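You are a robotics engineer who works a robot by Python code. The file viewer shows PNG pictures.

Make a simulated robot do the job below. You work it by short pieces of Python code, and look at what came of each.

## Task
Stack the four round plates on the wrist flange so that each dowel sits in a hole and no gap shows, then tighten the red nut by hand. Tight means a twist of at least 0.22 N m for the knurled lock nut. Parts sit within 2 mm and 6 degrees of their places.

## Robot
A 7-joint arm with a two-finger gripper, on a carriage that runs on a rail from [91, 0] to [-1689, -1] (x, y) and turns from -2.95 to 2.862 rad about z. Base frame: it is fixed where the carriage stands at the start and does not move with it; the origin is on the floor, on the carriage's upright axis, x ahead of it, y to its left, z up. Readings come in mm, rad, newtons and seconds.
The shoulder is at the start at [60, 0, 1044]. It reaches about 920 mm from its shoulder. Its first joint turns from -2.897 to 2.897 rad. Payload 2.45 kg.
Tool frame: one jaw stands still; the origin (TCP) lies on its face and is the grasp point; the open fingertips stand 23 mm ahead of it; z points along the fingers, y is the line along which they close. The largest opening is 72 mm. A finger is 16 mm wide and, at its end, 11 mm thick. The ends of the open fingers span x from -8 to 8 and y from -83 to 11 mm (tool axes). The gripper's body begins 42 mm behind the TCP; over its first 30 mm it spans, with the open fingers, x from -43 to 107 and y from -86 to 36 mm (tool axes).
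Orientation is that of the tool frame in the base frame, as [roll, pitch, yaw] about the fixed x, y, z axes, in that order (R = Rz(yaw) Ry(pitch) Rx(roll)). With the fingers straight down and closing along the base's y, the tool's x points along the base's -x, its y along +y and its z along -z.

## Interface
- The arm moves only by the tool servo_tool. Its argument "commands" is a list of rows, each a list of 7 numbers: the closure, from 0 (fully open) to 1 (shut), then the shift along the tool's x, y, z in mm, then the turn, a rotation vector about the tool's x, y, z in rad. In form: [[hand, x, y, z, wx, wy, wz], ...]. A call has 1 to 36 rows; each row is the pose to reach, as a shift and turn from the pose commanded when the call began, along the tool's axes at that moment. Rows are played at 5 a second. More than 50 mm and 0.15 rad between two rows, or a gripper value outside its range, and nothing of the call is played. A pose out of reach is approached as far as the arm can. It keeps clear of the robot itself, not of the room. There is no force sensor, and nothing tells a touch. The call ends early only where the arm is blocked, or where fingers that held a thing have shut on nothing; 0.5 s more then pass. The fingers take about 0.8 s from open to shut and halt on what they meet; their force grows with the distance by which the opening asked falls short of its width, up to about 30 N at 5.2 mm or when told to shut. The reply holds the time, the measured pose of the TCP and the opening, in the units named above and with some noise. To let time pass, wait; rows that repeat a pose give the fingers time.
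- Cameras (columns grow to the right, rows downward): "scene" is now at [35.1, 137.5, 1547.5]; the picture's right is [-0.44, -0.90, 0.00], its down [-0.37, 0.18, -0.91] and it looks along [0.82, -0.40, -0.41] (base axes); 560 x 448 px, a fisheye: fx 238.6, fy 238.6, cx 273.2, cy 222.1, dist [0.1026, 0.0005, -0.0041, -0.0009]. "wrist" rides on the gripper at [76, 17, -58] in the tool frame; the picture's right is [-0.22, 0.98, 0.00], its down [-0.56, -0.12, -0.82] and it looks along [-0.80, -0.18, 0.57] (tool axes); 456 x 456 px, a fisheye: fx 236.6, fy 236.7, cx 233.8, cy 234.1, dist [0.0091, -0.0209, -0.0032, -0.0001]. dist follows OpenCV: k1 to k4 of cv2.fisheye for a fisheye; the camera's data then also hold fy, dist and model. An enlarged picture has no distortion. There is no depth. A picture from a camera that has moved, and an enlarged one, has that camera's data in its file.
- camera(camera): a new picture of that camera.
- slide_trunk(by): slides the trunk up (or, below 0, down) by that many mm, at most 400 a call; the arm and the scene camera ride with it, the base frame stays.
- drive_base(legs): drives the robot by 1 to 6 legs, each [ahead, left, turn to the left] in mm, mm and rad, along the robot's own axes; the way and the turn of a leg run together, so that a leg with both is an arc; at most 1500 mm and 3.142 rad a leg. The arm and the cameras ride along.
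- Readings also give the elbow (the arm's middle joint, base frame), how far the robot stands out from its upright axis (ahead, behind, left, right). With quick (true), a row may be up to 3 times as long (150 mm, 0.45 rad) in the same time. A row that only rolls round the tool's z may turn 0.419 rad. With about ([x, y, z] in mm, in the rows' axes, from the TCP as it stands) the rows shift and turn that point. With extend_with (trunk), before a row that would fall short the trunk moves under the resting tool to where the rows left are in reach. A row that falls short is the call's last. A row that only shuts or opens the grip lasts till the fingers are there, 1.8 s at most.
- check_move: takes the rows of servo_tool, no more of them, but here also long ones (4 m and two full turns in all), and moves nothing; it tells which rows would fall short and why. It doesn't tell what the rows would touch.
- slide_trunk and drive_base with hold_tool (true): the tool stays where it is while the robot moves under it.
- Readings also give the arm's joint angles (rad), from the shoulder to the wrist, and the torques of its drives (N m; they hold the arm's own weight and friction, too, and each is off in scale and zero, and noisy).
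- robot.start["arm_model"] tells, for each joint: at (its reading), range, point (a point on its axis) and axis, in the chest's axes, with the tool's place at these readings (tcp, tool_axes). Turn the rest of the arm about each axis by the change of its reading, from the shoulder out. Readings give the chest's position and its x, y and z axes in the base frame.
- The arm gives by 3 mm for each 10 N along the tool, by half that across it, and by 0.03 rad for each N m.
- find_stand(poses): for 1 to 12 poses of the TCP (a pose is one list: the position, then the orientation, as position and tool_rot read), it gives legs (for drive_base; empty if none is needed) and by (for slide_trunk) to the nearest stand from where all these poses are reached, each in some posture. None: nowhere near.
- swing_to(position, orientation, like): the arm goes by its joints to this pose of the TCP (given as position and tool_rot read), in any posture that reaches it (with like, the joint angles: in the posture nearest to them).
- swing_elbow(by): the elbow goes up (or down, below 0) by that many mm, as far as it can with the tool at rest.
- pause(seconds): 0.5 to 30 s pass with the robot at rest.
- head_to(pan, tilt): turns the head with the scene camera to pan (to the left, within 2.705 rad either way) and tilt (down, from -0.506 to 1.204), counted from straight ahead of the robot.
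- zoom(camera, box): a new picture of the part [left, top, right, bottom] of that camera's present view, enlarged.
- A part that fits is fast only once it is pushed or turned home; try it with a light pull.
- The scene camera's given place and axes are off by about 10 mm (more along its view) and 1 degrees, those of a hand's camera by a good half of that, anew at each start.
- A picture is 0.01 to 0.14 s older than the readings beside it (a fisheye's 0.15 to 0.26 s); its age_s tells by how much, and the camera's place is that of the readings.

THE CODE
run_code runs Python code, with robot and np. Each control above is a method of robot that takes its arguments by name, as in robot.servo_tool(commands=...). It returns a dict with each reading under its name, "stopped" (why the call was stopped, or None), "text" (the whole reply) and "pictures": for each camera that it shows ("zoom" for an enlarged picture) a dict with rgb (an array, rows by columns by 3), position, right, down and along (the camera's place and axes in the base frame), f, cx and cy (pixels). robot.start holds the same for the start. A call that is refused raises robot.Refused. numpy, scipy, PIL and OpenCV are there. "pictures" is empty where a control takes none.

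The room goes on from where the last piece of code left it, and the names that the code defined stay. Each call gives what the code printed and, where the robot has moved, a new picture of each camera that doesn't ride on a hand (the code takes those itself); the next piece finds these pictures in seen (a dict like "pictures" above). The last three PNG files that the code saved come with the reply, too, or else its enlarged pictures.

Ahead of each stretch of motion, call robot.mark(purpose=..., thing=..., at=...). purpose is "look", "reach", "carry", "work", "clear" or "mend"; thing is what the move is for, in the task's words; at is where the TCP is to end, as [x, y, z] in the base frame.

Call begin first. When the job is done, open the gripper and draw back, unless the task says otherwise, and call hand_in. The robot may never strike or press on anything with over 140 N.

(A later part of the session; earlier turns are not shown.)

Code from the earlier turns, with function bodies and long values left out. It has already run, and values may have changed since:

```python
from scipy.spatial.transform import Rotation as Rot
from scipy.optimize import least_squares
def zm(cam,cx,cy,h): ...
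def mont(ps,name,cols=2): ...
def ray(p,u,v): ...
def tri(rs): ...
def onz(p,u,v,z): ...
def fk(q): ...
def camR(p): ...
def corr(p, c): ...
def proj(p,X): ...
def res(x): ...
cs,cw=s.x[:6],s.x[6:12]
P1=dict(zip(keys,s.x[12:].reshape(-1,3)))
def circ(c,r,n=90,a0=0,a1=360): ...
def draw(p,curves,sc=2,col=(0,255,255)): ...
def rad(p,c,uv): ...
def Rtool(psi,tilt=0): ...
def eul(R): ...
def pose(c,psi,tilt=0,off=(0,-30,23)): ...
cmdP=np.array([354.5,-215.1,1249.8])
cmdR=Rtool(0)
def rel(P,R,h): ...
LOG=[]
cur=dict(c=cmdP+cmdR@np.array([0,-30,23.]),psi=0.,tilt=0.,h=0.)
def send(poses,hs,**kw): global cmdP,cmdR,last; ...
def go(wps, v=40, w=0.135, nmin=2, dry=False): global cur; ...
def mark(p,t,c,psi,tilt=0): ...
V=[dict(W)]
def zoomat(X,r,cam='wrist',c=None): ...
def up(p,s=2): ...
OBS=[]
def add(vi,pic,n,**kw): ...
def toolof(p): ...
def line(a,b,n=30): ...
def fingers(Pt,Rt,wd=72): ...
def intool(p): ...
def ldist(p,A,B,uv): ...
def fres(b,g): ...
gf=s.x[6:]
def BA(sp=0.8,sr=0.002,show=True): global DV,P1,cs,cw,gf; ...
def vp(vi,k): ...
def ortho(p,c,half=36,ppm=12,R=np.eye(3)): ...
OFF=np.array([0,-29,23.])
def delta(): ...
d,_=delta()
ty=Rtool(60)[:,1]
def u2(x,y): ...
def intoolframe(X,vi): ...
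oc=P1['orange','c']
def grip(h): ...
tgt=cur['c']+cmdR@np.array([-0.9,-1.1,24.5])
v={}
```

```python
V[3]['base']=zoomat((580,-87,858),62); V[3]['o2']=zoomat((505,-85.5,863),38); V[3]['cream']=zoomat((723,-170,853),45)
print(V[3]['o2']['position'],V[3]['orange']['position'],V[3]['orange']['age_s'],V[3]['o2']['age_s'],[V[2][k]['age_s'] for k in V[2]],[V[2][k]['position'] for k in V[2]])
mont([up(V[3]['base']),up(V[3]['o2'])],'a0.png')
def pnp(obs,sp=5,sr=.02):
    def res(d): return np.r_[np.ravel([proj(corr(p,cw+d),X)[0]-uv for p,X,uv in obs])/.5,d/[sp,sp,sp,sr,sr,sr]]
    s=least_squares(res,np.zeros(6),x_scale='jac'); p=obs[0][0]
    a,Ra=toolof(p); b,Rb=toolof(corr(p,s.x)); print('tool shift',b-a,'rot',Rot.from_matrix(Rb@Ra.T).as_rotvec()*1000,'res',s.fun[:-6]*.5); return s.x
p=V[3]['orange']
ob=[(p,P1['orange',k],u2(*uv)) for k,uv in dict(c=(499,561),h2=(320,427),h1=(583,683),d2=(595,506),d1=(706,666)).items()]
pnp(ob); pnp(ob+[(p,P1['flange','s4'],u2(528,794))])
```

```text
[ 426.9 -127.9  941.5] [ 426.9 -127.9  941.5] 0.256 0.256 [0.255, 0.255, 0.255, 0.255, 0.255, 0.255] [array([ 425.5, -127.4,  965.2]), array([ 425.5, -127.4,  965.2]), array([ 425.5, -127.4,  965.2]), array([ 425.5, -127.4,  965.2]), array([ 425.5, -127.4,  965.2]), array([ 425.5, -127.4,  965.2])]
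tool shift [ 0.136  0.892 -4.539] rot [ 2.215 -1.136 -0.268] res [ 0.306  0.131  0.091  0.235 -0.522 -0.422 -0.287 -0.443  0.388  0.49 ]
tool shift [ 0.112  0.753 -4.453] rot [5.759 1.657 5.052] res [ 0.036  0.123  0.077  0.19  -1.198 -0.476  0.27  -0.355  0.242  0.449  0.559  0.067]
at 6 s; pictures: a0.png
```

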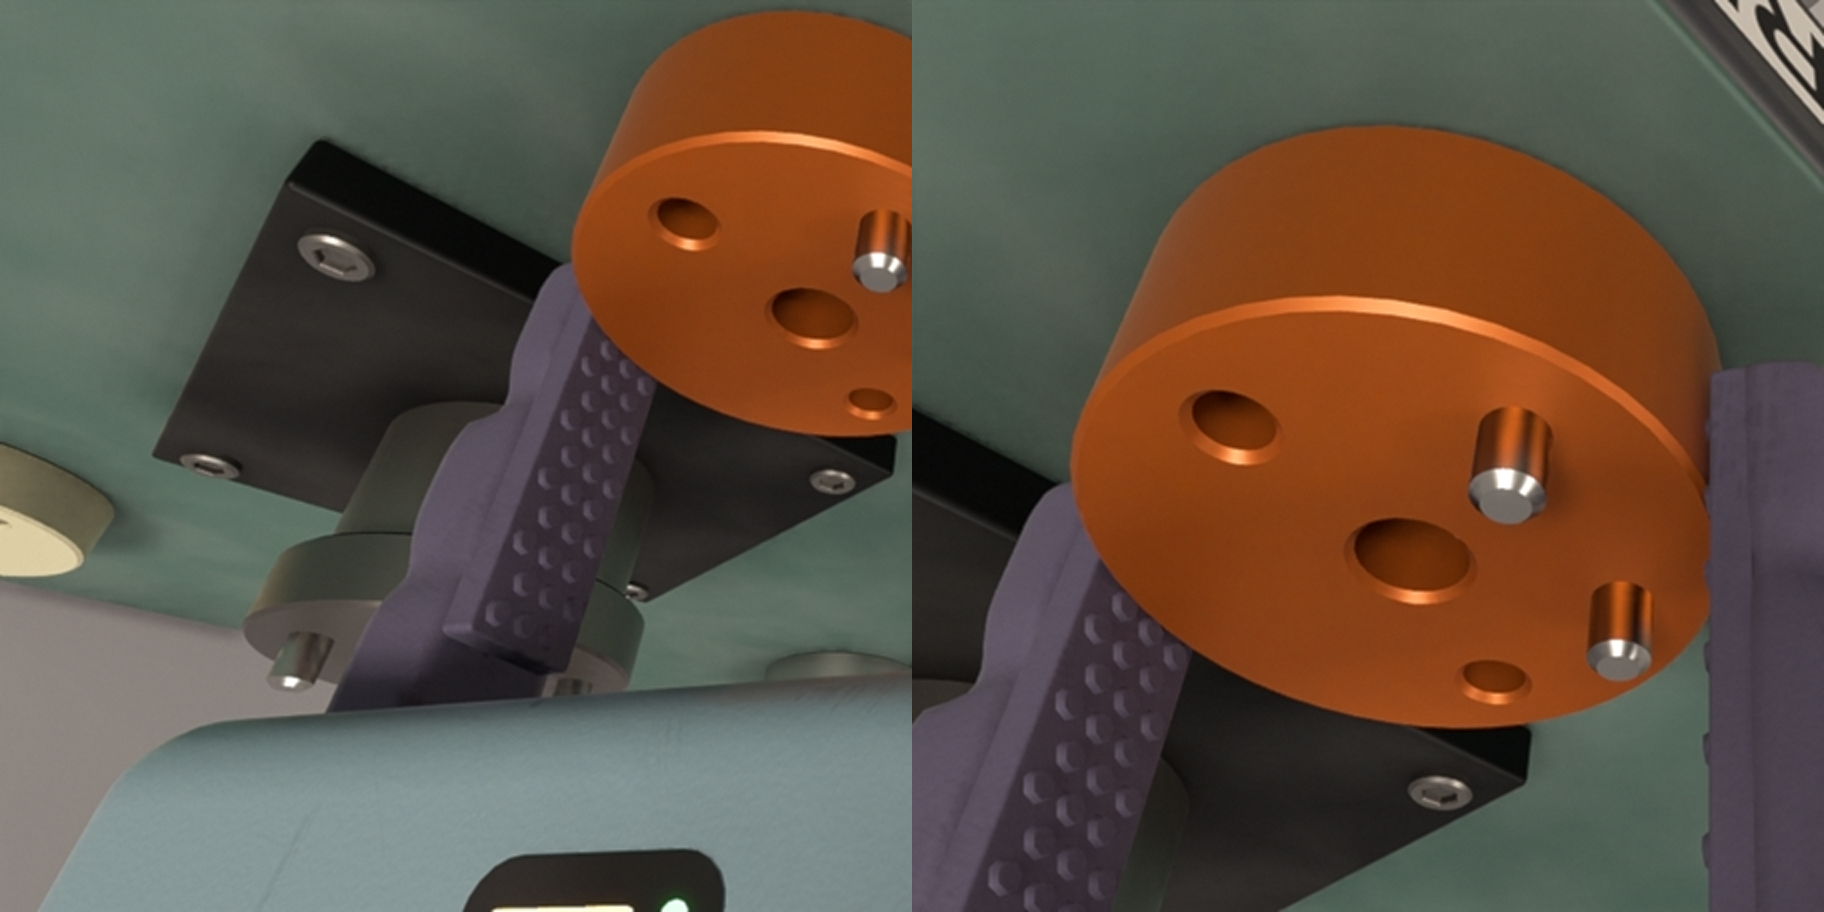

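```python
import inspect
STALE={1:25.,2:25.}
def BA(sp=0.4,sr=0.0015,show=True):
    global cs,cw,P1,DV,gf
    ks=list(dict.fromkeys(o[2] for o in OBS)); vs=sorted({o[0] for o in OBS if o[0]!='s'}); nv=len(vs)
    def un(x): return x[:6],x[6:12],x[12:16],dict(zip(vs,x[16:16+6*nv].reshape(-1,6))),dict(zip(ks,x[16+6*nv:].reshape(-1,3)))
    grp={}
    for i,(vi,p,k,uv) in enumerate(OBS): grp.setdefault((vi,id(p)),[p,[]])[1].append(i)
    def res(x):
        a,b,g,dv,P=un(x); E=np.zeros((len(OBS),2))
        for (vi,_),(p,ii) in grp.items():
            E[ii]=(proj(corr(p,a if vi=='s' else b+dv[vi]),np.array([P[OBS[i][2]] for i in ii]))-np.array([OBS[i][3] for i in ii]))/0.7
        r=list(E.ravel())
        for n in sorted({k[0] for k in ks}):
            for i,j in [('h1','h2'),('d1','d2'),('s1','s2'),('s2','s3'),('s3','s4')]+([('c','h1')] if not n.startswith('blue') else []):
                if (n,i) in P and (n,j) in P: r.append((P[n,i][2]-P[n,j][2])*10)
        sq=[P['flange',k] for k in ('s1','s3','s2','s4')]; m=np.mean(sq,0); r+=list((m-P['flange','top'])[:2]*10)
        for i in range(3):
            e=sq[i]-m; f=sq[i+1]-m; r+=[(f[0]-e[1])*10,(f[1]+e[0])*10]
        r+=list(a/[7,7,12,.012,.012,.012]); r+=list(b/[4,4,6,.007,.007,.007]); r+=list(fres(b,g))
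        for k,d in dv.items(): r+=list(d/[sp,sp,sp,sr,sr,sr]/STALE.get(k,1))
        return np.array(r)
    s=least_squares(res,np.r_[cs,cw,gf,np.ravel([DV.get(k,np.zeros(6)) for k in vs]),np.ravel([P1[k] for k in ks])],x_scale='jac',loss='soft_l1',max_nfev=30)
    cs,cw,gf,DV,P=un(s.x); P1.update(P); sd=np.sqrt(np.diag(np.linalg.pinv(s.jac.T@s.jac)))
    print('cs',cs,'cw',cw[:3],cw[3:]*1000,'sd',sd[6:9],sd[9:12]*1000,'gf',gf,'rms',np.sqrt(np.mean(s.fun**2)))
    for k,d in DV.items(): print(k,d[:3],d[3:]*1000)
    for o,e in zip(OBS,s.fun[:2*len(OBS)].reshape(-1,2)):
        if np.hypot(*e)>2.5: print('big',o[0],o[2],e*.7)
    if show:
        for k in ks: print(k,P[k])
add(3,'orange','orange',**{k:u2(*uv) for k,uv in dict(c=(499,561),h2=(320,427),h1=(583,683),d2=(595,506),d1=(706,666)).items()})
add(3,'orange','flange',s4=u2(528,794)); add(3,'base','flange',s2=u2(336,259),s3=u2(210,467),d2=u2(288,688))
BA(); print(intoolframe(P1['orange','c'],3))
def angs(n,c=None):
    c=P1[n,'c' if n!='flange' else 'top']
    return {k[1]:(round(float(np.hypot(*(P1[k]-c)[:2])),2),round(float(np.degrees(np.arctan2(*(P1[k]-c)[1::-1]))),2)) for k in P1 if k[0]==n and k[1][0] in 'hd'}
for n in ['flange','orange','steel','cream','blue']: print(n,angs(n))
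```

```text
cs [10.347  5.959 -2.943 -0.006  0.     0.003] cw [-1.547  1.783 -3.807] [ 3.566 13.582 -0.724] sd [0.477 0.445 0.845] [2.23  3.081 2.494] gf [  0.258 -30.65    7.662  22.905] rms 0.758809187034166
0 [ 0.036  0.003 -0.018] [ 1.03  -0.09   1.741]
1 [-2.079  1.754 -1.652] [-1.105  1.824  3.123]
2 [-0.322  3.27  -3.732] [-2.331 -0.648 -0.285]
3 [-0.03  -0.011  0.005] [-0.864  0.529 -0.536]
big 1 ('flange', 'top') [-3.033 -0.253]
big 1 ('steel', 'd2') [ 0.966 -1.565]
big 3 ('flange', 's4') [1.825 0.149]
('blue', 'c') [596.965 148.25  868.311]
('blue', 'h1') [584.9   132.22  865.729]
('blue', 'h2') [614.906 139.148 865.726]
('steel', 'c') [689.674  59.213 863.073]
('steel', 'h1') [675.26   72.955 863.097]
('steel', 'h2') [671.936  50.187 863.098]
('steel', 'd1') [705.066  70.61  871.331]
('steel', 'd2') [687.471  38.652 871.33 ]
('cream', 'c') [ 719.381 -171.408  860.66 ]
('cream', 'h1') [ 739.238 -167.423  860.66 ]
('cream', 'h2') [ 703.876 -159.038  860.659]
('cream', 'd1') [ 728.801 -188.357  869.895]
('cream', 'd2') [ 699.486 -178.349  869.885]
('orange', 'c') [504.285 -86.933 872.838]
('orange', 'h1') [514.073 -69.203 872.858]
('orange', 'h2') [ 501.262 -106.703  872.863]
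('orange', 'd1') [494.115 -69.644 880.586]
('orange', 'd2') [484.857 -90.677 880.616]
('flange', 'top') [599.438 -88.407 981.647]
('flange', 'd1') [592.747 -69.685 906.488]
('flange', 'd2') [ 599.732 -108.821  906.488]
('flange', 's1') [642.439 -45.345 860.479]
('flange', 's2') [ 556.467 -131.793  860.469]
('flange', 's3') [ 642.648 -131.561  860.448]
('nut', 'c') [ 607.503 -248.5    865.278]
('flange', 's4') [556.338 -45.593 860.489]
[  1.59  -29.459  11.008]
flange {'d1': (19.88, 109.67), 'd2': (20.42, -89.17)}
orange {'h1': (20.25, 61.1), 'h2': (20.0, -98.7), 'd1': (20.06, 120.47), 'd2': (19.79, -169.09)}
steel {'h1': (19.91, 136.37), 'h2': (19.9, -153.03), 'd1': (19.15, 36.52), 'd2': (20.68, -96.11)}
cream {'h1': (20.25, 11.35), 'h2': (19.83, 141.42), 'd1': (19.39, -60.94), 'd2': (21.07, -160.77)}
blue {'h1': (20.06, -126.97), 'h2': (20.12, -26.9)}
at 6 s; pictures: none, as the robot has not moved
```

```python
c0=cur['c'].copy(); c1=c0+cmdR@np.array([1.0,0,-6.5]); R=cmdR.copy(); ty=R[:,1]
mark('mend','orange plate',c1,60)
send([pose(c,60,0,OFF) for c in [c0+ty*.6,c0+ty*1.2,c1+ty*1.2,c1+ty*.3,c1+ty*.3]],[.12,.12,.12,.12,.35]); cur['c']=c1+ty*.3
delta()
def newview(**kw):
    V.append({k:zoomat(*a) for k,a in kw.items()}); return len(V)-1
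vi=newview(orange=((504.3,-87,868),38),base=((580,-87,862),62))
oc=P1['orange','c']; print(vi,intoolframe(oc,vi))
mont([draw(vp(vi,'orange'),[circ(oc-[0,0,.8],28.8),circ(oc-[0,0,23],28.8),circ(oc,6,30),circ(P1['orange','h2'],4,26),circ(P1['orange','h1'],4,26),circ(P1['flange','s4'],4,16)]),draw(vp(vi,'base'),[circ(P1['flange',k],4,16) for k in ('s1','s2','s3','s4')])],'a0.png')
```

```text
5 rows; stopped: None t 8.6 cmd [478.16  -72.076 890.615] err [-0.66   0.176 -0.215] roterr [-0.002 -0.002  0.002] w 57.1
 q [0.267, 0.609, 0.124, 2.14, -0.311, 0.464, -1.152] tau [-0.62, -19.99, 1.93, -3.57, -0.08, -0.07, 0.1] chest [-0.8, -0.1, 1044.4]
cam-derived minus cmd [-0.242  0.467  1.104] [-5.366 -3.177  0.543]
4 [  0.101 -30.519  18.889]
at 9 s; pictures: scene, a0.png
```

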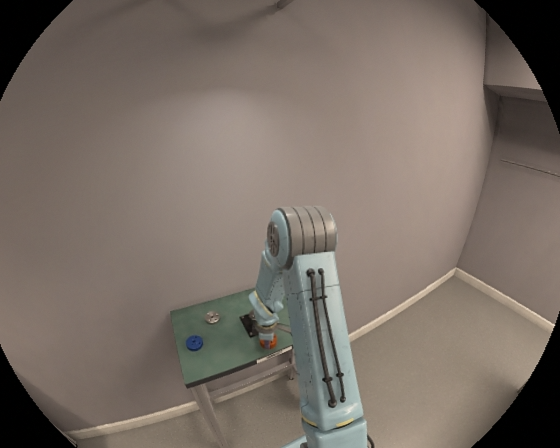

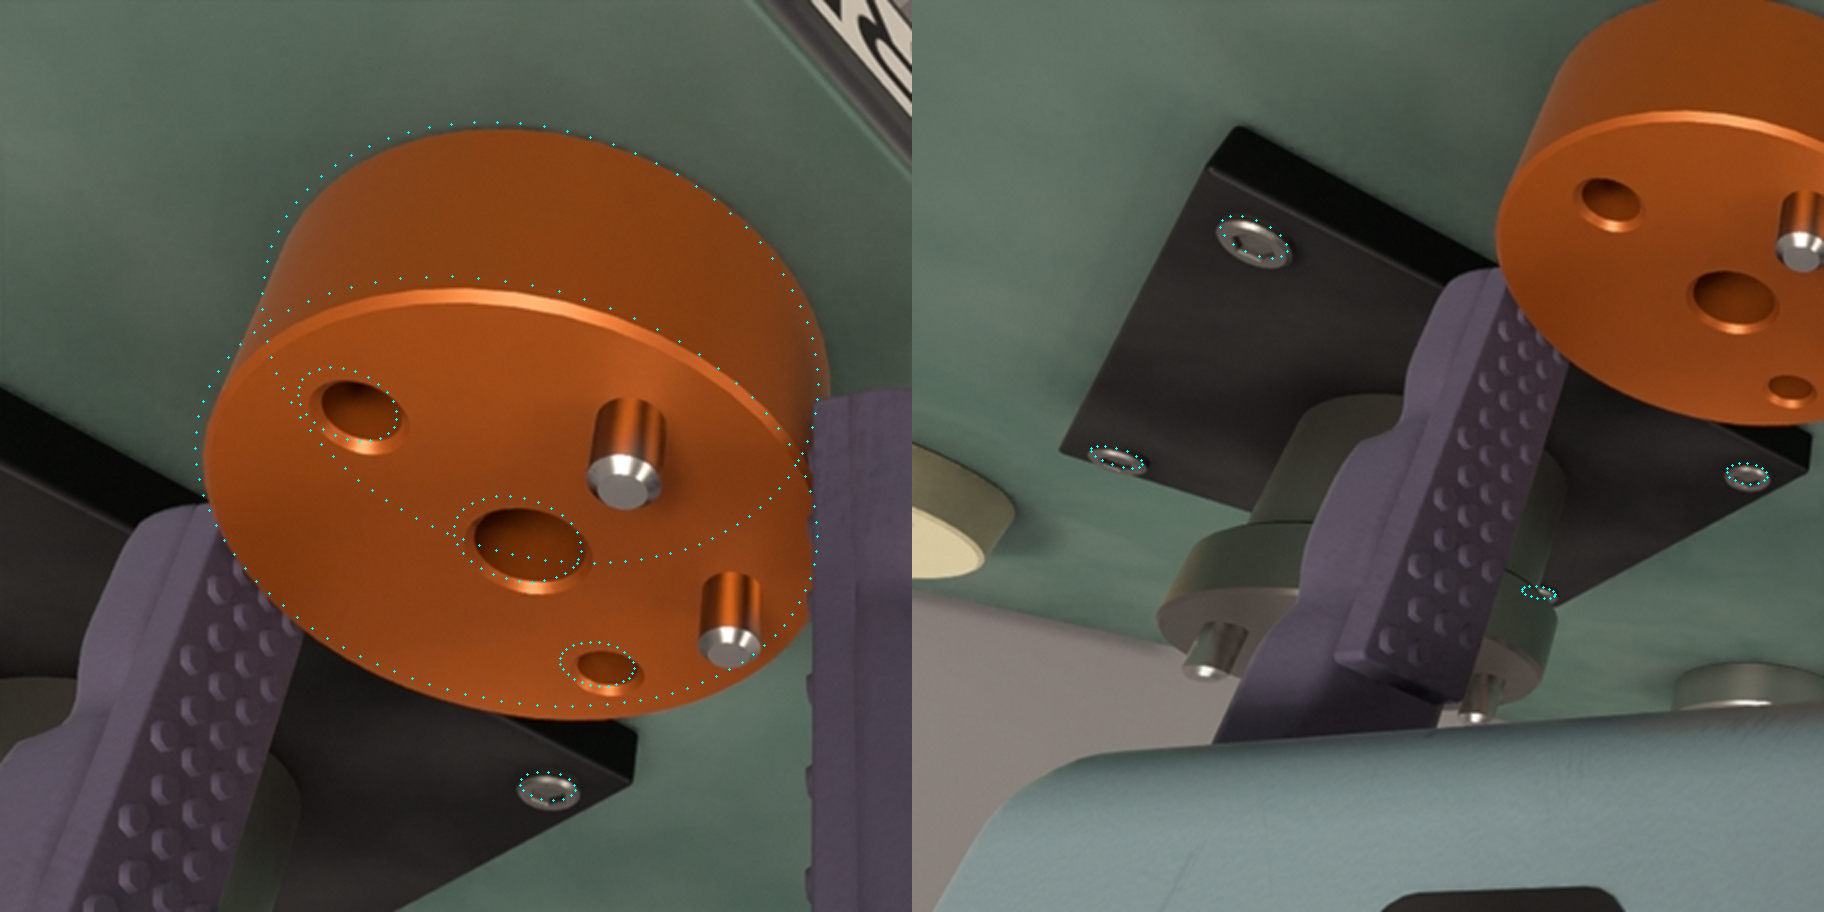

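```python
from scipy.ndimage import map_coordinates, gaussian_filter
def tcam(p): return corr(intool(p),cw)
def ring(cx,cy,z,r,a): return np.c_[cx+r*np.cos(a),cy+r*np.sin(a),np.full(len(a),float(z))]
G=dict(R=29.,c=0.7,rc=6.0,rh=4.05,dh=8.,rd=3.,rt=2.,Rb=20.)
PL={'orange':dict(T=24.,h1=61.1,h2=-98.7,d1=120.5,d2=-169.1),'steel':dict(T=14.,h1=136.4,h2=-153.,d1=35.,d2=-95.),'cream':dict(T=12.,h1=11.4,h2=141.4,d1=-60.9,d2=-160.8),'blue':dict(T=16.,h1=-127.,h2=-26.9),'flange':dict(T=12.,d1=110.3,d2=-89.7)}
def curves(g,pl,cam,holes=True,center=True,bottom=True,dowels=True,top=True):
    # list of (points, tangents) in the plate frame (origin: centre of top face); cam: camera place in that frame
    out=[]
    def arc(cx,cy,z,r,a0,a1,n):
        az=np.arctan2(cam[1]-cy,cam[0]-cx); a=az+np.radians(np.linspace(a0,a1,n))
        out.append((ring(cx,cy,z,r,a),np.c_[-np.sin(a),np.cos(a),0*a]))
    R,c=g['R'],g['c']
    if top:
        arc(0,0,0,R-c,-55,55,30); arc(0,0,-c,R,-55,55,30)
        el=np.degrees(np.arctan2(cam[2],np.hypot(*cam[:2])+R))
        arc(0,0,-c,R,88,120,14); arc(0,0,-c,R,-120,-88,14)
        if el<42: arc(0,0,0,R-c,148,212,26)
        else: arc(0,0,-c,R,140,220,26)
    if bottom: arc(0,0,-pl['T']+c,R,-72,72,40)
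    if center: arc(0,0,0,g['rc'],-35,35,8); arc(0,0,0,g['rc'],135,225,10)
    for k in ('h1','h2'):
        if k in pl and holes:
            x,y=g['Rb']*np.cos(np.radians(pl[k])),g['Rb']*np.sin(np.radians(pl[k]))
            arc(x,y,0,g['rh'],-35,35,7); arc(x,y,0,g['rh'],130,230,9); arc(x,y,-c,g['rh']-c,70,290,18)
    if center: arc(0,0,-c,g['rc']-c,70,290,20)
    for k in ('d1','d2'):
        if k in pl and dowels:
            x,y=g['Rb']*np.cos(np.radians(pl[k])),g['Rb']*np.sin(np.radians(pl[k]))
            arc(x,y,0,g['rd'],-80,80,10); arc(x,y,g['dh']-1,g['rd'],-115,115,16)
    return np.vstack([o[0] for o in out]),np.vstack([o[1] for o in out])
def edges(p,X,T,rng):
    if '_g' not in p: p['_g']=gaussian_filter(p['rgb'].astype(float),(0.7,0.7,0))
    uv=proj(p,X); t=proj(p,X+.05*T)-uv; t/=np.linalg.norm(t,axis=1)[:,None]; n=np.c_[-t[:,1],t[:,0]]
    s=np.arange(-rng-.5,rng+.6,.25); prof=0
    for o in (-1,0,1):
        Q=uv[:,None]+s[None,:,None]*n[:,None]+o*t[:,None]
        prof=prof+np.stack([map_coordinates(p['_g'][...,ch],[Q[...,1],Q[...,0]],order=1,mode='nearest') for ch in range(3)],-1)/3
    gm=np.linalg.norm(prof[:,4:]-prof[:,:-4],axis=2); ss=s[2:-2]
    pk=np.zeros_like(gm,bool); pk[:,1:-1]=(gm[:,1:-1]>=gm[:,2:])&(gm[:,1:-1]>gm[:,:-2])&(gm[:,1:-1]>3.5)
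    sc=np.where(pk,np.sqrt(gm)*np.exp(-.5*(ss/(.7*rng))**2),0); j=sc.argmax(1); H,Wd=p['rgb'].shape[:2]
    ok=(sc.max(1)>0)&(uv[:,0]>3)&(uv[:,0]<Wd-4)&(uv[:,1]>3)&(uv[:,1]<H-4)
    return uv+ss[j][:,None]*n,n,ok
def hitbox(o,X,lo,hi):
    d=X-o; d=np.where(np.abs(d)<1e-9,1e-9,d); t0=(np.array(lo)-o)/d; t1=(np.array(hi)-o)/d
    a=np.minimum(t0,t1).max(1); b=np.maximum(t0,t1).min(1); return (a<b)&(a<1)&(b>0)
def fingmask(o,X,wd): return ~(hitbox(o,X,(-9,-1.3,-50),(9,13,24))|hitbox(o,X,(-9,-wd-13,-50),(9,-wd+.5,24))|hitbox(o,X,(-24,-88,-80),(24,38,-41)))
def Rp(x): return Rot.from_rotvec([x[4],x[5],0]).as_matrix()@np.diag([-1.,1,-1])@Rot.from_euler('z',x[3],degrees=True).as_matrix()
def fitplates(items,free=(),rngs=(14,8,5,3,2,2),verbose=True):
    # items: dicts p (picture), n (name), x (tool frame: xyz, yaw deg, tilt x, y), wd, opts, tilt prior; free: shape parameters
    def setp(v):
        for k,val in zip(free,v):
            if isinstance(k,tuple): PL[k[0]][k[1]]=float(val)
            else: G[k]=float(val)
    z=np.r_[np.ravel([it['x'] for it in items]),[PL[k[0]][k[1]] if isinstance(k,tuple) else G[k] for k in free]]; z0=z.copy(); N=6*len(items)
    for it in items: it['tp']=tcam(it['p'])
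    def pts(it,x):
        R=Rp(x); X,T=it.get('fn',curves)(G,PL[it['n']],it['cam'],**it.get('opts',{})); return X@R.T+x[:3],T@R.T
    for ri,rng in enumerate(rngs):
        setp(z[N:])
        for i,it in enumerate(items):
            x=z[6*i:6*i+6]; it['cam']=Rp(x).T@(it['tp']['position']-x[:3]); X,T=pts(it,x); e,n,ok=edges(it['tp'],X,T,rng)
            ok&=fingmask(it['tp']['position'],X,it.get('wd',57))
            if 'mask' in it: ok&=it['mask'](it['tp']['position'],X,x)
            it['e']=(e,n,ok)
        def res(z):
            setp(z[N:]); r=[]
            for i,it in enumerate(items):
                x=z[6*i:6*i+6]; e,n,ok=it['e']; it['r']=((proj(it['tp'],pts(it,x)[0])-e)*n).sum(1)[ok]; r+=[it['r']/.6,(x[4:]-z0[6*i+4:6*i+6])/it.get('st',.02)]
            r.append((z[N:]-z0[N:])/(0.01 if ri<2 else 1.))
            return np.concatenate(r)
        s=least_squares(res,z,x_scale='jac',loss='cauchy',f_scale=max(1,rng/3)); z=s.x; res(z)
    for i,it in enumerate(items):
        it['x']=z[6*i:6*i+6]; it['X']=pts(it,it['x'])[0][it['e'][2]]
        if verbose: print(it['n'],it['x'][:4],it['x'][4:]*1000,'n',len(it['r']),'med',np.round(np.median(np.abs(it['r'])),2),'inl',np.round(np.mean(np.abs(it['r'])<1),2))
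    if free: print(dict(zip(free,np.round(z[N:],2).tolist())))
    return items
its=[dict(p=V[2]['orange'],n='orange',x=np.r_[intoolframe(oc,2),-60,0,0],wd=72),dict(p=V[3]['orange'],n='orange',x=np.r_[intoolframe(oc,3),-60,0,0]),dict(p=V[4]['orange'],n='orange',x=np.r_[.4,-29.4,17.4,-60,0,0]),dict(p=V[1]['orange'],n='orange',x=np.r_[intoolframe(oc,1),-60,0,0],wd=72)]
fitplates(its,free=['R','c','rc','rh','dh','rd',('orange','T'),('orange','h2'),('orange','d1'),('orange','d2')])
mont([draw(it['tp'],[it['X']]) for it in (its[0],its[2])],'a0.png')
```

```text
orange [  0.07  -30.764  40.388 -59.779] [-1.953 -4.555] n 297 med 0.24 inl 0.96
orange [  1.446 -29.577  11.792 -59.731] [-1.109 -4.223] n 275 med 0.23 inl 0.9
orange [ -0.489 -29.509  18.464 -59.767] [-3.959 -3.709] n 274 med 0.24 inl 0.88
orange [  1.096 -23.234 136.495 -59.76 ] [-3.158 -2.992] n 310 med 0.23 inl 0.95
{'R': 28.97, 'c': 0.0, 'rc': 5.22, 'rh': 3.24, 'dh': 8.67, 'rd': 2.98, ('orange', 'T'): 22.66, ('orange', 'h2'): -99.13, ('orange', 'd1'): 120.82, ('orange', 'd2'): -169.05}
at 9 s; pictures: a0.png
```

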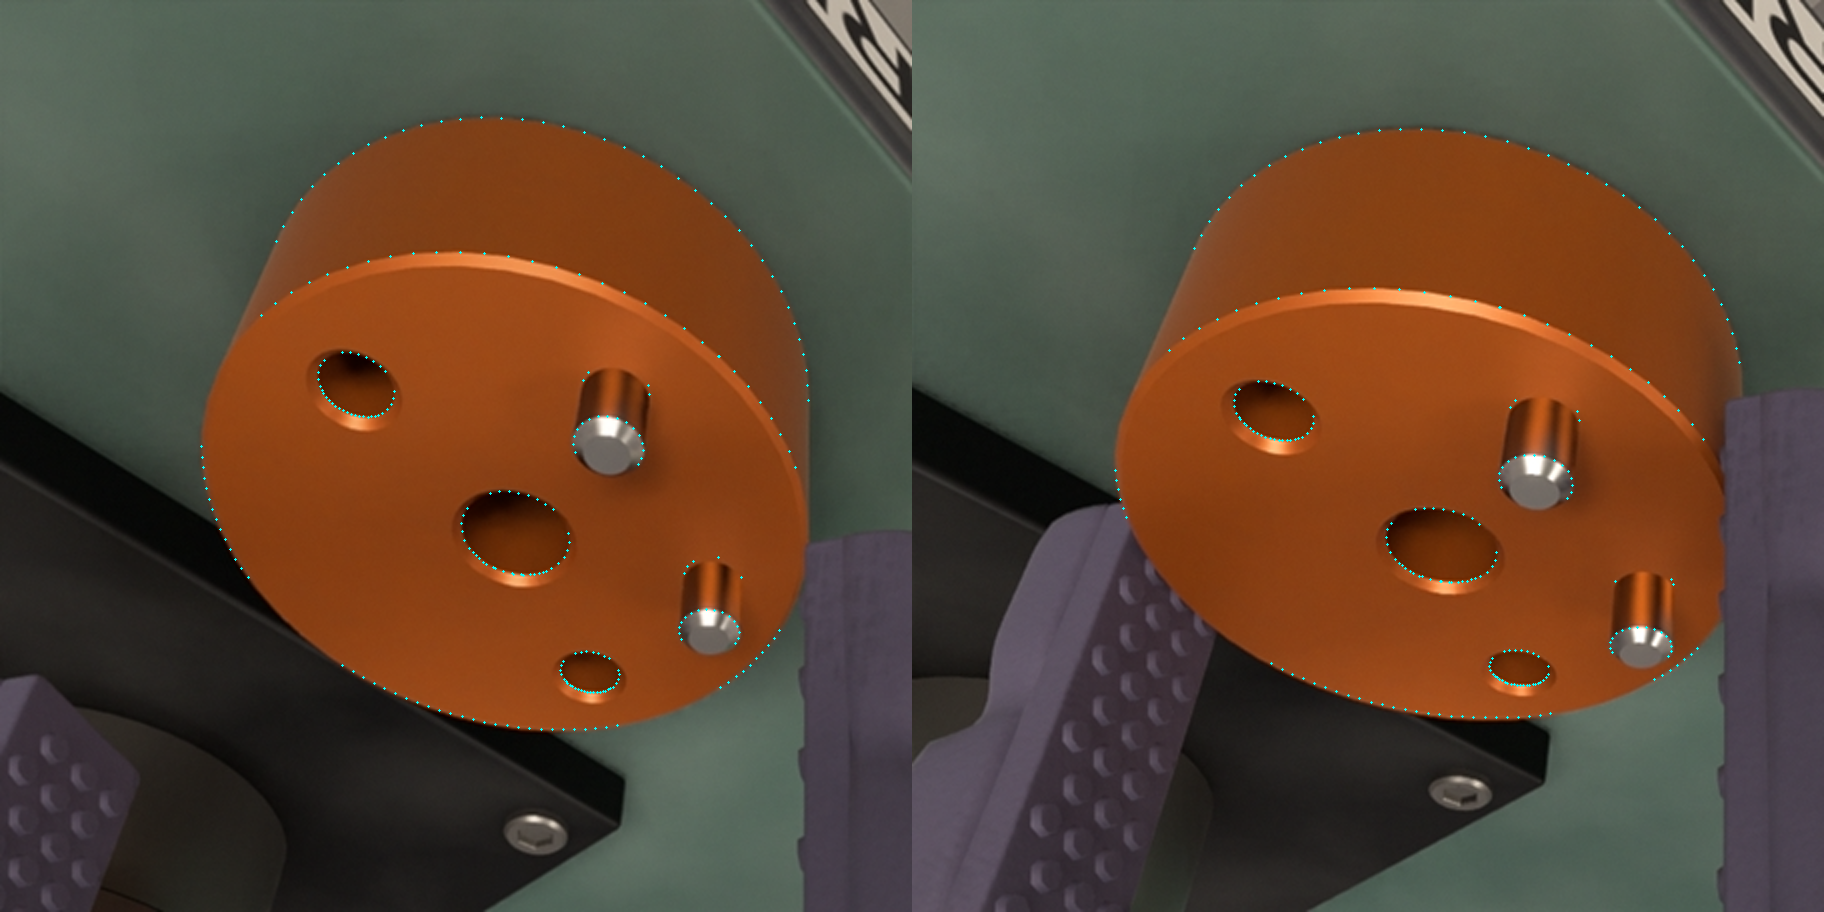

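```python
G.update(R=29.,c=.72,rc=5.95,rh=3.97,dh=8.,rd=3.); PL['orange']['T']=24.1
FINE=[False]
def curves(g,pl,cam,holes=True,center=True,bottom=True,dowels=True,top=True):
    out=[]; fine=FINE[0]
    def arc(cx,cy,z,r,a0,a1,n):
        az=np.arctan2(cam[1]-cy,cam[0]-cx); a=az+np.radians(np.linspace(a0,a1,n))
        out.append((ring(cx,cy,z,r,a),np.c_[-np.sin(a),np.cos(a),0*a]))
    R,c=g['R'],g['c']
    if top:
        arc(0,0,-c,R,-55,55,30)
        if fine: arc(0,0,0,R-c,-45,45,20)
        el=np.degrees(np.arctan2(cam[2],np.hypot(*cam[:2])+R))
        arc(0,0,-c,R,82,125,16); arc(0,0,-c,R,-125,-82,16)
        if el<42: arc(0,0,0,R-c,148,212,26)
        else: arc(0,0,-c,R,140,220,26)
    if bottom: arc(0,0,-pl['T']+c,R,-68,68,40)
    if center: arc(0,0,pl.get('boss',0)-c,g['rc']-c,0,345,24)
    for k in ('h1','h2'):
        if k in pl and holes:
            x,y=g['Rb']*np.cos(np.radians(pl[k])),g['Rb']*np.sin(np.radians(pl[k])); arc(x,y,-c,g['rh']-c,0,345,24)
    for k in ('d1','d2'):
        if k in pl and dowels:
            x,y=g['Rb']*np.cos(np.radians(pl[k])),g['Rb']*np.sin(np.radians(pl[k])); arc(x,y,g['dh']-1,g['rd'],-115,115,18)
            if fine: out+=sides(x,y,g['rd'],1.5,6,cam,5)
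    return np.vstack([o[0] for o in out]),np.vstack([o[1] for o in out])
def sides(x,y,r,z0,z1,cam,n):
    d=np.hypot(cam[0]-x,cam[1]-y); az=np.arctan2(cam[1]-y,cam[0]-x); o=[]
    for sg in (-1,1):
        a=az+sg*np.arccos(r/d); o.append((np.c_[np.full(n,x+r*np.cos(a)),np.full(n,y+r*np.sin(a)),np.linspace(z0,z1,n)],np.tile([0,0,1.],(n,1))))
    return o
def fit(items,free=(),coarse=(14,8,5,3)):
    FINE[0]=False
    if coarse: fitplates(items,rngs=coarse,verbose=False)
    FINE[0]=True; return fitplates(items,free=free,rngs=(3,2.5,2.5,2,2))
for it in its: it['x'][2]-=.72
fit(its,free=['dh',('orange','T'),('orange','h2'),('orange','d1'),('orange','d2')],coarse=())
XH=its[2]['x'].copy(); cur['h']=.35
psi=-90.9; tgt=np.array([599.4,-88.5,1010])-Rtool(psi)@np.array([XH[0],XH[1]+29,0])
mark('carry','orange plate',[*tgt[:2],917.5],psi)
go([dict(c=cur['c']+[0,0,25],psi=58),dict(c=(515,-87,990),psi=-5),dict(c=(560,-88,1020),psi=-60),dict(c=tgt,psi=psi)])
robot.pause(seconds=.5); delta()
def handpt(x): return cmdP+cmdR@np.array(x[:3])
vi=newview(held=(handpt(XH)-[0,0,5],38),flange=((599.4,-88.5,896),38),base=((599.4,-88.5,861),75)); print(vi)
mont([up(V[vi]['held']),up(V[vi]['flange'])],'a0.png'); mont([up(V[vi]['base']),up(robot.camera(camera='wrist')['pictures']['wrist'])],'a1.png')
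```

```text
orange [  0.    -30.809  39.75  -59.794] [-2.074 -4.123] n 268 med 0.24 inl 0.98
orange [  1.405 -29.605  11.101 -59.7  ] [-1.503 -4.147] n 256 med 0.25 inl 0.98
orange [ -0.549 -29.549  17.787 -59.751] [-3.991 -3.834] n 255 med 0.24 inl 0.98
orange [  0.996 -23.272 136.061 -59.736] [-2.058 -2.13 ] n 264 med 0.24 inl 0.98
{'dh': 7.95, ('orange', 'T'): 24.1, ('orange', 'h2'): -99.16, ('orange', 'd1'): 120.84, ('orange', 'd2'): -169.05}
22 rows; stopped: None t 13.4 cmd [ 628.954  -88.415 1033.   ] err [-0.154  0.415 -0.5  ] roterr [ 0.001 -0.001  0.002] w 57.1
 q [-0.136, 0.695, -0.482, 1.449, -0.01, 1.272, 0.819] tau [-0.21, -25.26, -2.16, -7.82, -0.06, -0.02, 0.0] chest [-0.7, -0.1, 1044.4]
cam-derived minus cmd [-0.06   0.409 -1.052] [ 2.582 -1.24  -0.218]
5
at 14 s; pictures: scene, a0.png, a1.png
```

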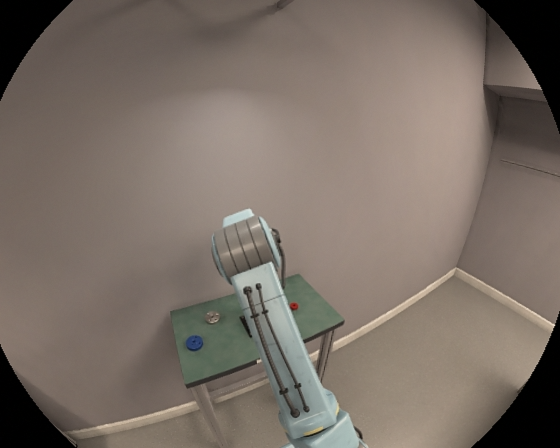

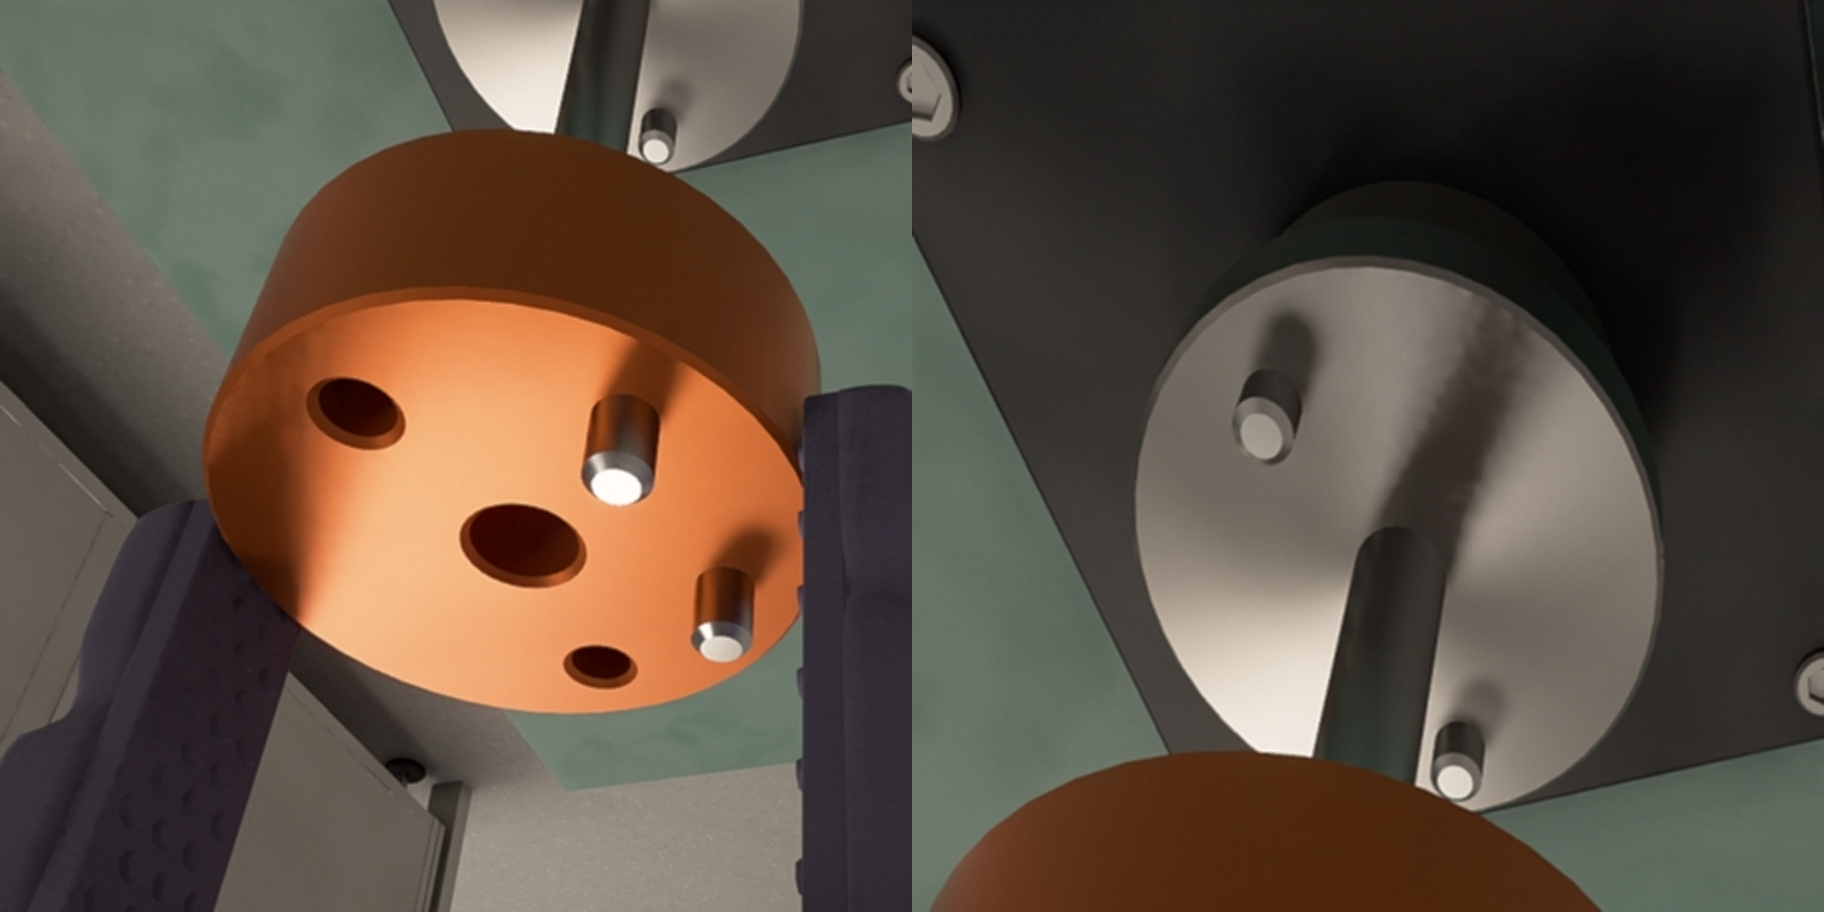

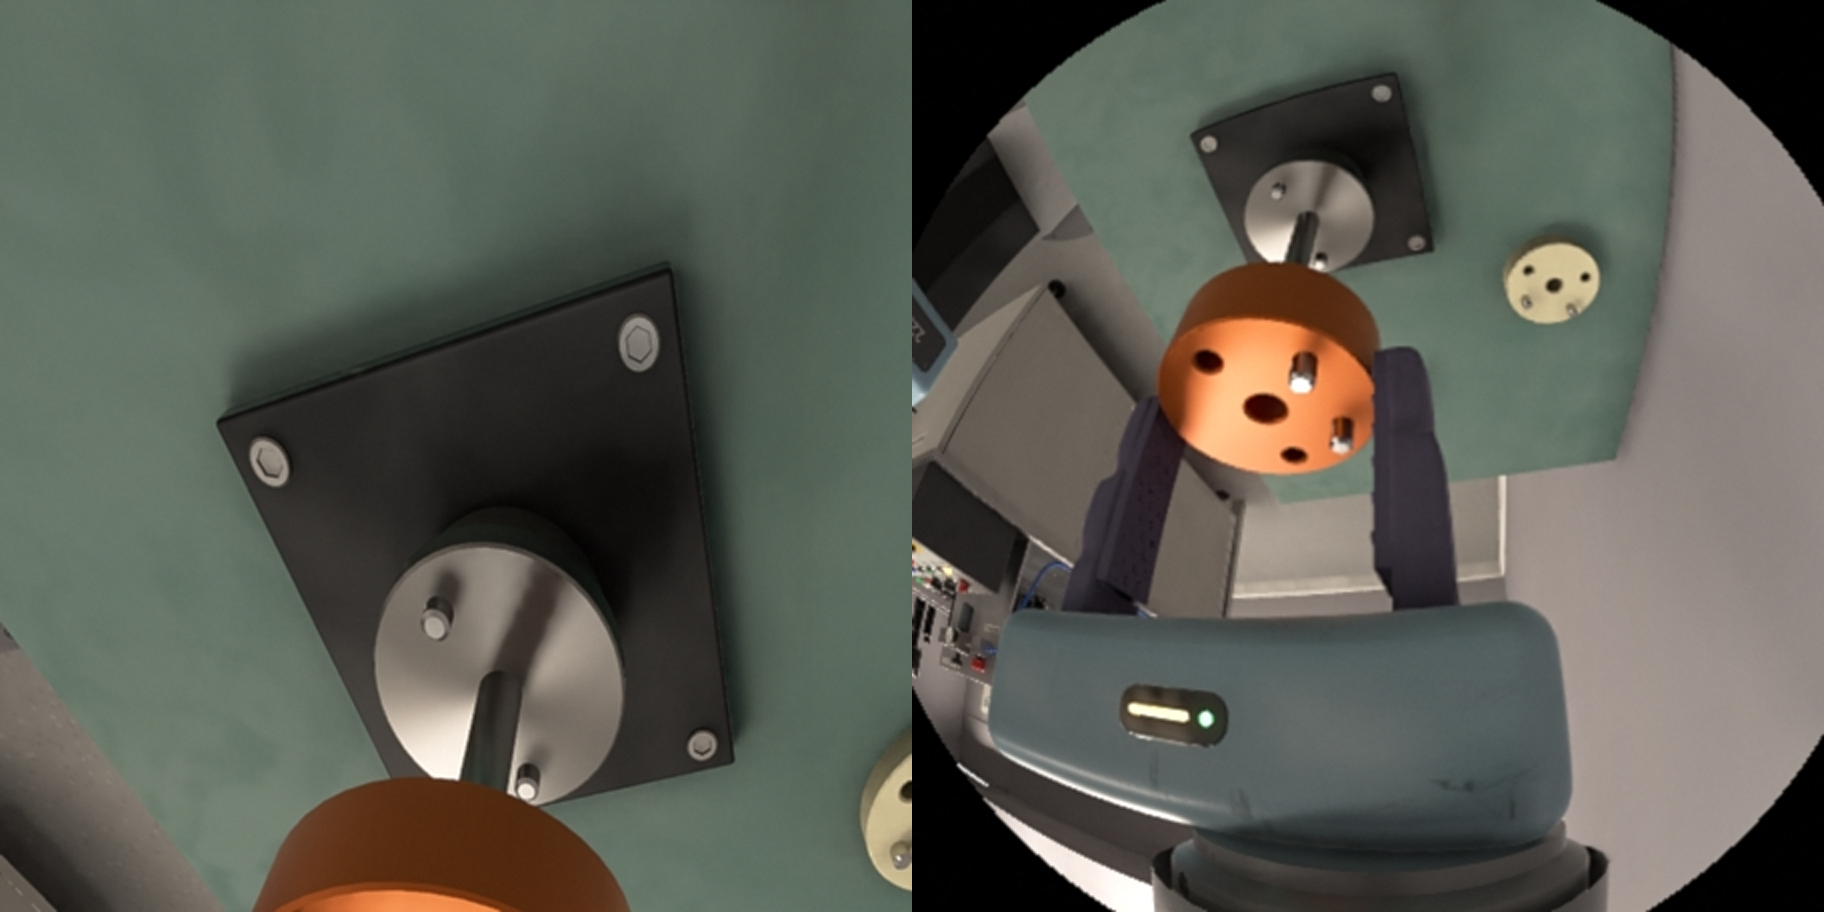

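```python
V[5]['cream']=zoomat((719.4,-171.4,858),40)
for k in ('s1','s4','s3'): V[5][k]=zoomat(P1['flange',k],20)
def hitcyl(o,X,c,R,z0,z1):
    t=np.linspace(0.02,0.99,300)[None,:,None]; Q=o+(X-o)[:,None]*t
    return ((np.hypot(Q[...,0]-c[0],Q[...,1]-c[1])<R)&(Q[...,2]>z0)&(Q[...,2]<z1)).any(1)
def stackfn(g,pl,cam,rodh=40,**kw):
    X,T=curves(g,pl,cam,center=False,**kw); o=sides(0,0,5.,3,rodh,cam,14)
    return np.vstack([X]+[a[0] for a in o]),np.vstack([T]+[a[1] for a in o])
def mkmask(xh,Th,Rh=29):
    def m(o,X,x):
        onrod=np.hypot(X[:,0]-x[0],X[:,1]-x[1])<6.5
        ok=onrod|~hitcyl(o,X,x,5.8,x[2]-85,x[2])
        if xh is not None: ok&=~hitcyl(o,X,xh,Rh+.8,xh[2]-1,xh[2]+Th+.5)
        return ok
    return m
H=fit([dict(p=V[5]['held'],n='orange',x=XH.copy())],coarse=())[0]; XH=H['x']
x0=np.r_[intoolframe([599.4,-88.5,898.5],5),90.9,0,0]
x1=np.r_[intoolframe([599.4,-88.5,898.5],1),-60,0,0]
Fi=[dict(p=V[5]['flange'],n='flange',x=x0,fn=stackfn,opts=dict(bottom=False,rodh=45),mask=mkmask(XH,24)),dict(p=V[1]['flange'],n='flange',x=x1,wd=72,fn=stackfn,opts=dict(bottom=False,rodh=45),mask=mkmask(None,24))]
print(x0,x1); fit(Fi,free=[('flange','d2')],coarse=(20,14,8,5))
mont([draw(it['tp'],[it['X']]) for it in (H,Fi[0])],'a0.png')
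mont([V[5][k] for k in ('cream','s1','s4','s3')],'a1.png')
```

```text
orange [ -0.57  -29.404  17.821 -59.692] [-4.283 -4.128] n 250 med 0.25 inl 0.96
[ -0.239 -29.976 134.322  90.9     0.      0.   ] [ -44.958 -106.124  110.099  -60.       0.       0.   ]
flange [ -3.571 -31.951 135.172  90.822] [-4.08   4.683] n 155 med 0.2 inl 0.9
flange [ -44.562 -106.292  109.237  -60.034] [-3.537 -4.681] n 177 med 0.23 inl 0.97
{('flange', 'd2'): -89.98}
at 14 s; pictures: a0.png, a1.png
```

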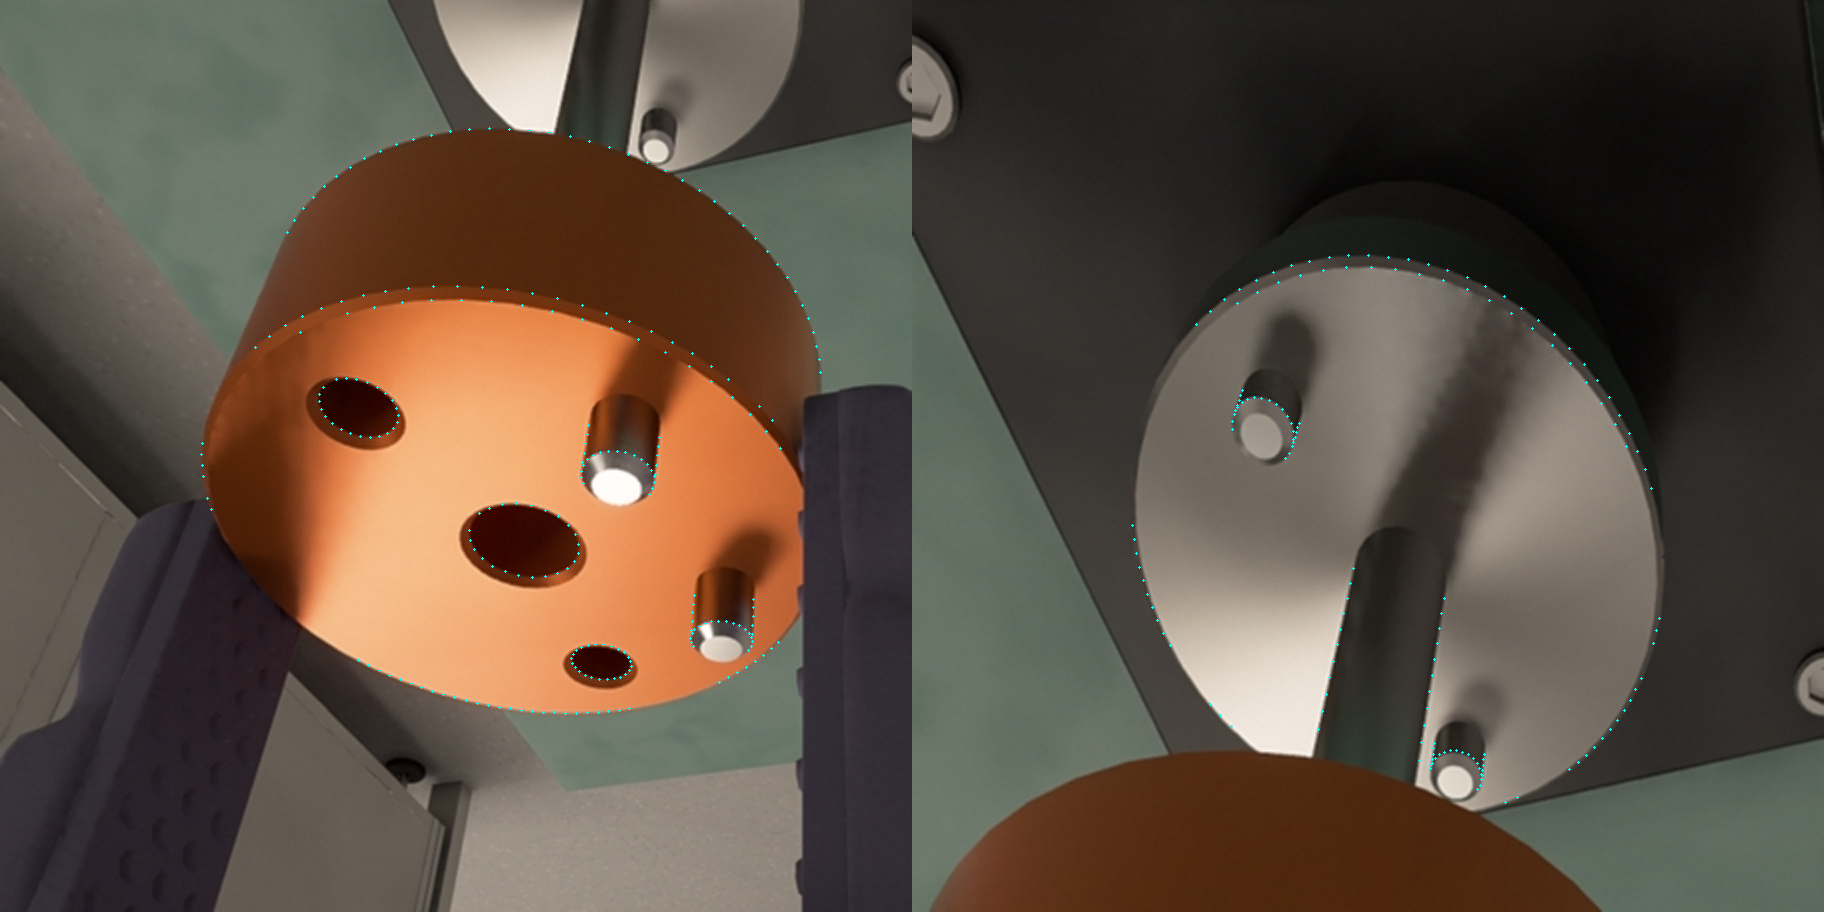

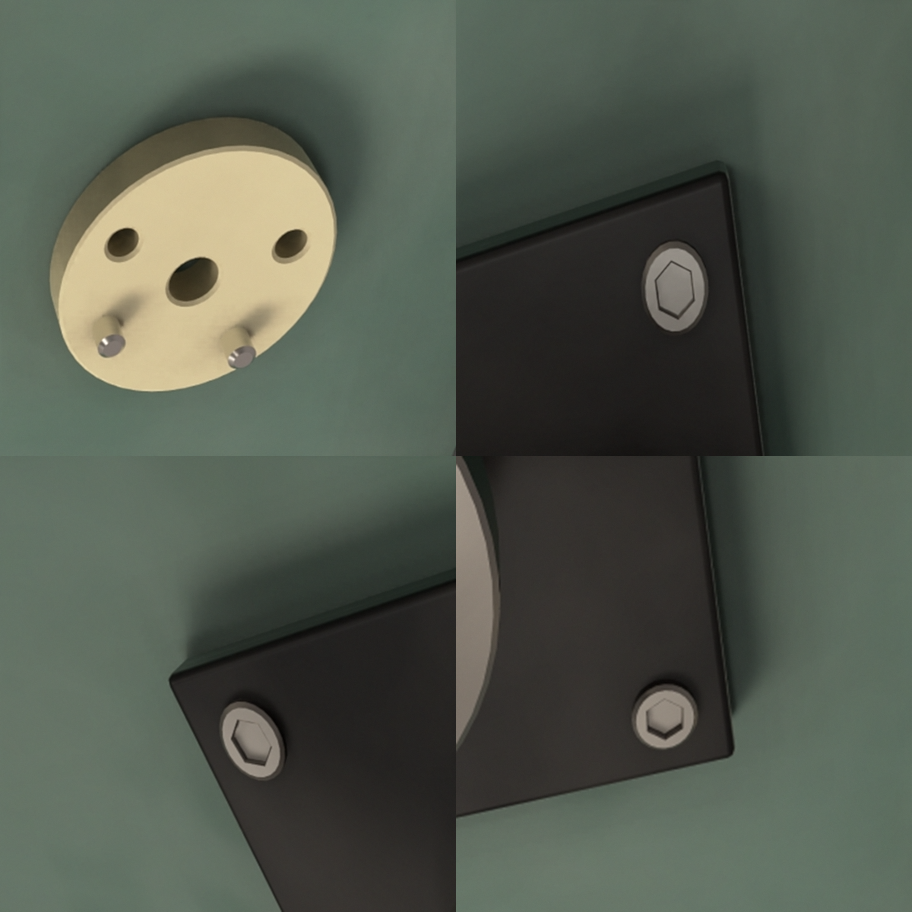

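```python
add(5,'s1','flange',s1=(219,290)); add(5,'s4','flange',s4=(251.5,287.5)); add(5,'s3','flange',s3=(209,263))
add(5,'flange','flange',d1=u2(1262,436),d2=u2(1455,782))
add(5,'cream','cream',c=(192,282),h2=(122,244.5),h1=(290,246.5),d2=(110.5,347),d1=(240.5,358))
STALE.update({5:25,0:4})
BA(show=False); fc=P1['flange','top']; print(fc,intoolframe(fc,5),intoolframe(fc-[0,0,83.3],5), fc[2]-P1['flange','d1'][2]+8)
for n in ['flange','cream']: print(n,angs(n))
def align(xh,nh,xs,ns,hgt):
    # offset (tool axes) from the held plate's bottom centre to the rod axis at height hgt over the stack top; yaw error
    b=xh[:3]+Rp(xh)@[0,0,-PL[nh]['T']]; t=xs[:3]+Rp(xs)@[0,0,hgt]
    bis=lambda a,b: np.degrees(np.angle(np.exp(1j*np.radians(a))+np.exp(1j*np.radians(b))))
    dy=(xs[3]+bis(PL[ns]['d1'],PL[ns]['d2'])-xh[3]-bis(PL[nh]['h1'],PL[nh]['h2'])+180)%360-180
    print('offset',t-b,'dpsi',round(dy,2),'tilt',(xs[4:]-xh[4:])*1000); return t-b,dy
align(XH,'orange',Fi[0]['x'],'flange',83.3)
```

```text
cs [ 9.194  6.911 -2.822 -0.005  0.002  0.005] cw [-1.43   1.337 -3.461] [ 0.351 11.933 -1.396] sd [0.526 0.498 1.02 ] [3.018 4.236 2.765] gf [  0.245 -30.403   7.673  22.903] rms 0.7695949691416897
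0 [ 0.155 -0.257 -0.307] [3.792 0.125 4.536]
1 [-1.943  1.91  -1.805] [1.059 1.131 4.803]
2 [-0.244  3.486 -3.808] [-0.292 -1.313  1.201]
3 [-0.026  0.014  0.014] [-0.349  0.222  0.117]
5 [ 2.828 -1.774 -3.405] [ 1.266 -4.938 -2.273]
big 0 ('orange', 'c') [-1.773 -0.146]
big 0 ('flange', 's4') [-1.394 -1.222]
big 1 ('flange', 'top') [-3.132 -0.277]
big 1 ('steel', 'd2') [ 1.036 -1.55 ]
big 1 ('cream', 'd1') [ 2.895 -0.874]
big 3 ('flange', 's4') [1.82  0.105]
[599.479 -88.627 981.49 ] [ -3.746 -32.65   51.864] [ -4.039 -32.436 135.163] 83.06501067495799
flange {'d1': (19.89, 109.58), 'd2': (20.32, -89.58)}
cream {'h1': (20.11, 11.26), 'h2': (19.87, 141.34), 'd1': (19.87, -58.2), 'd2': (19.82, -159.24)}
offset [-3.291 -2.99   9.953] dpsi -0.29 tilt [0.203 8.811]
at 14 s; pictures: none, as the robot has not moved
```

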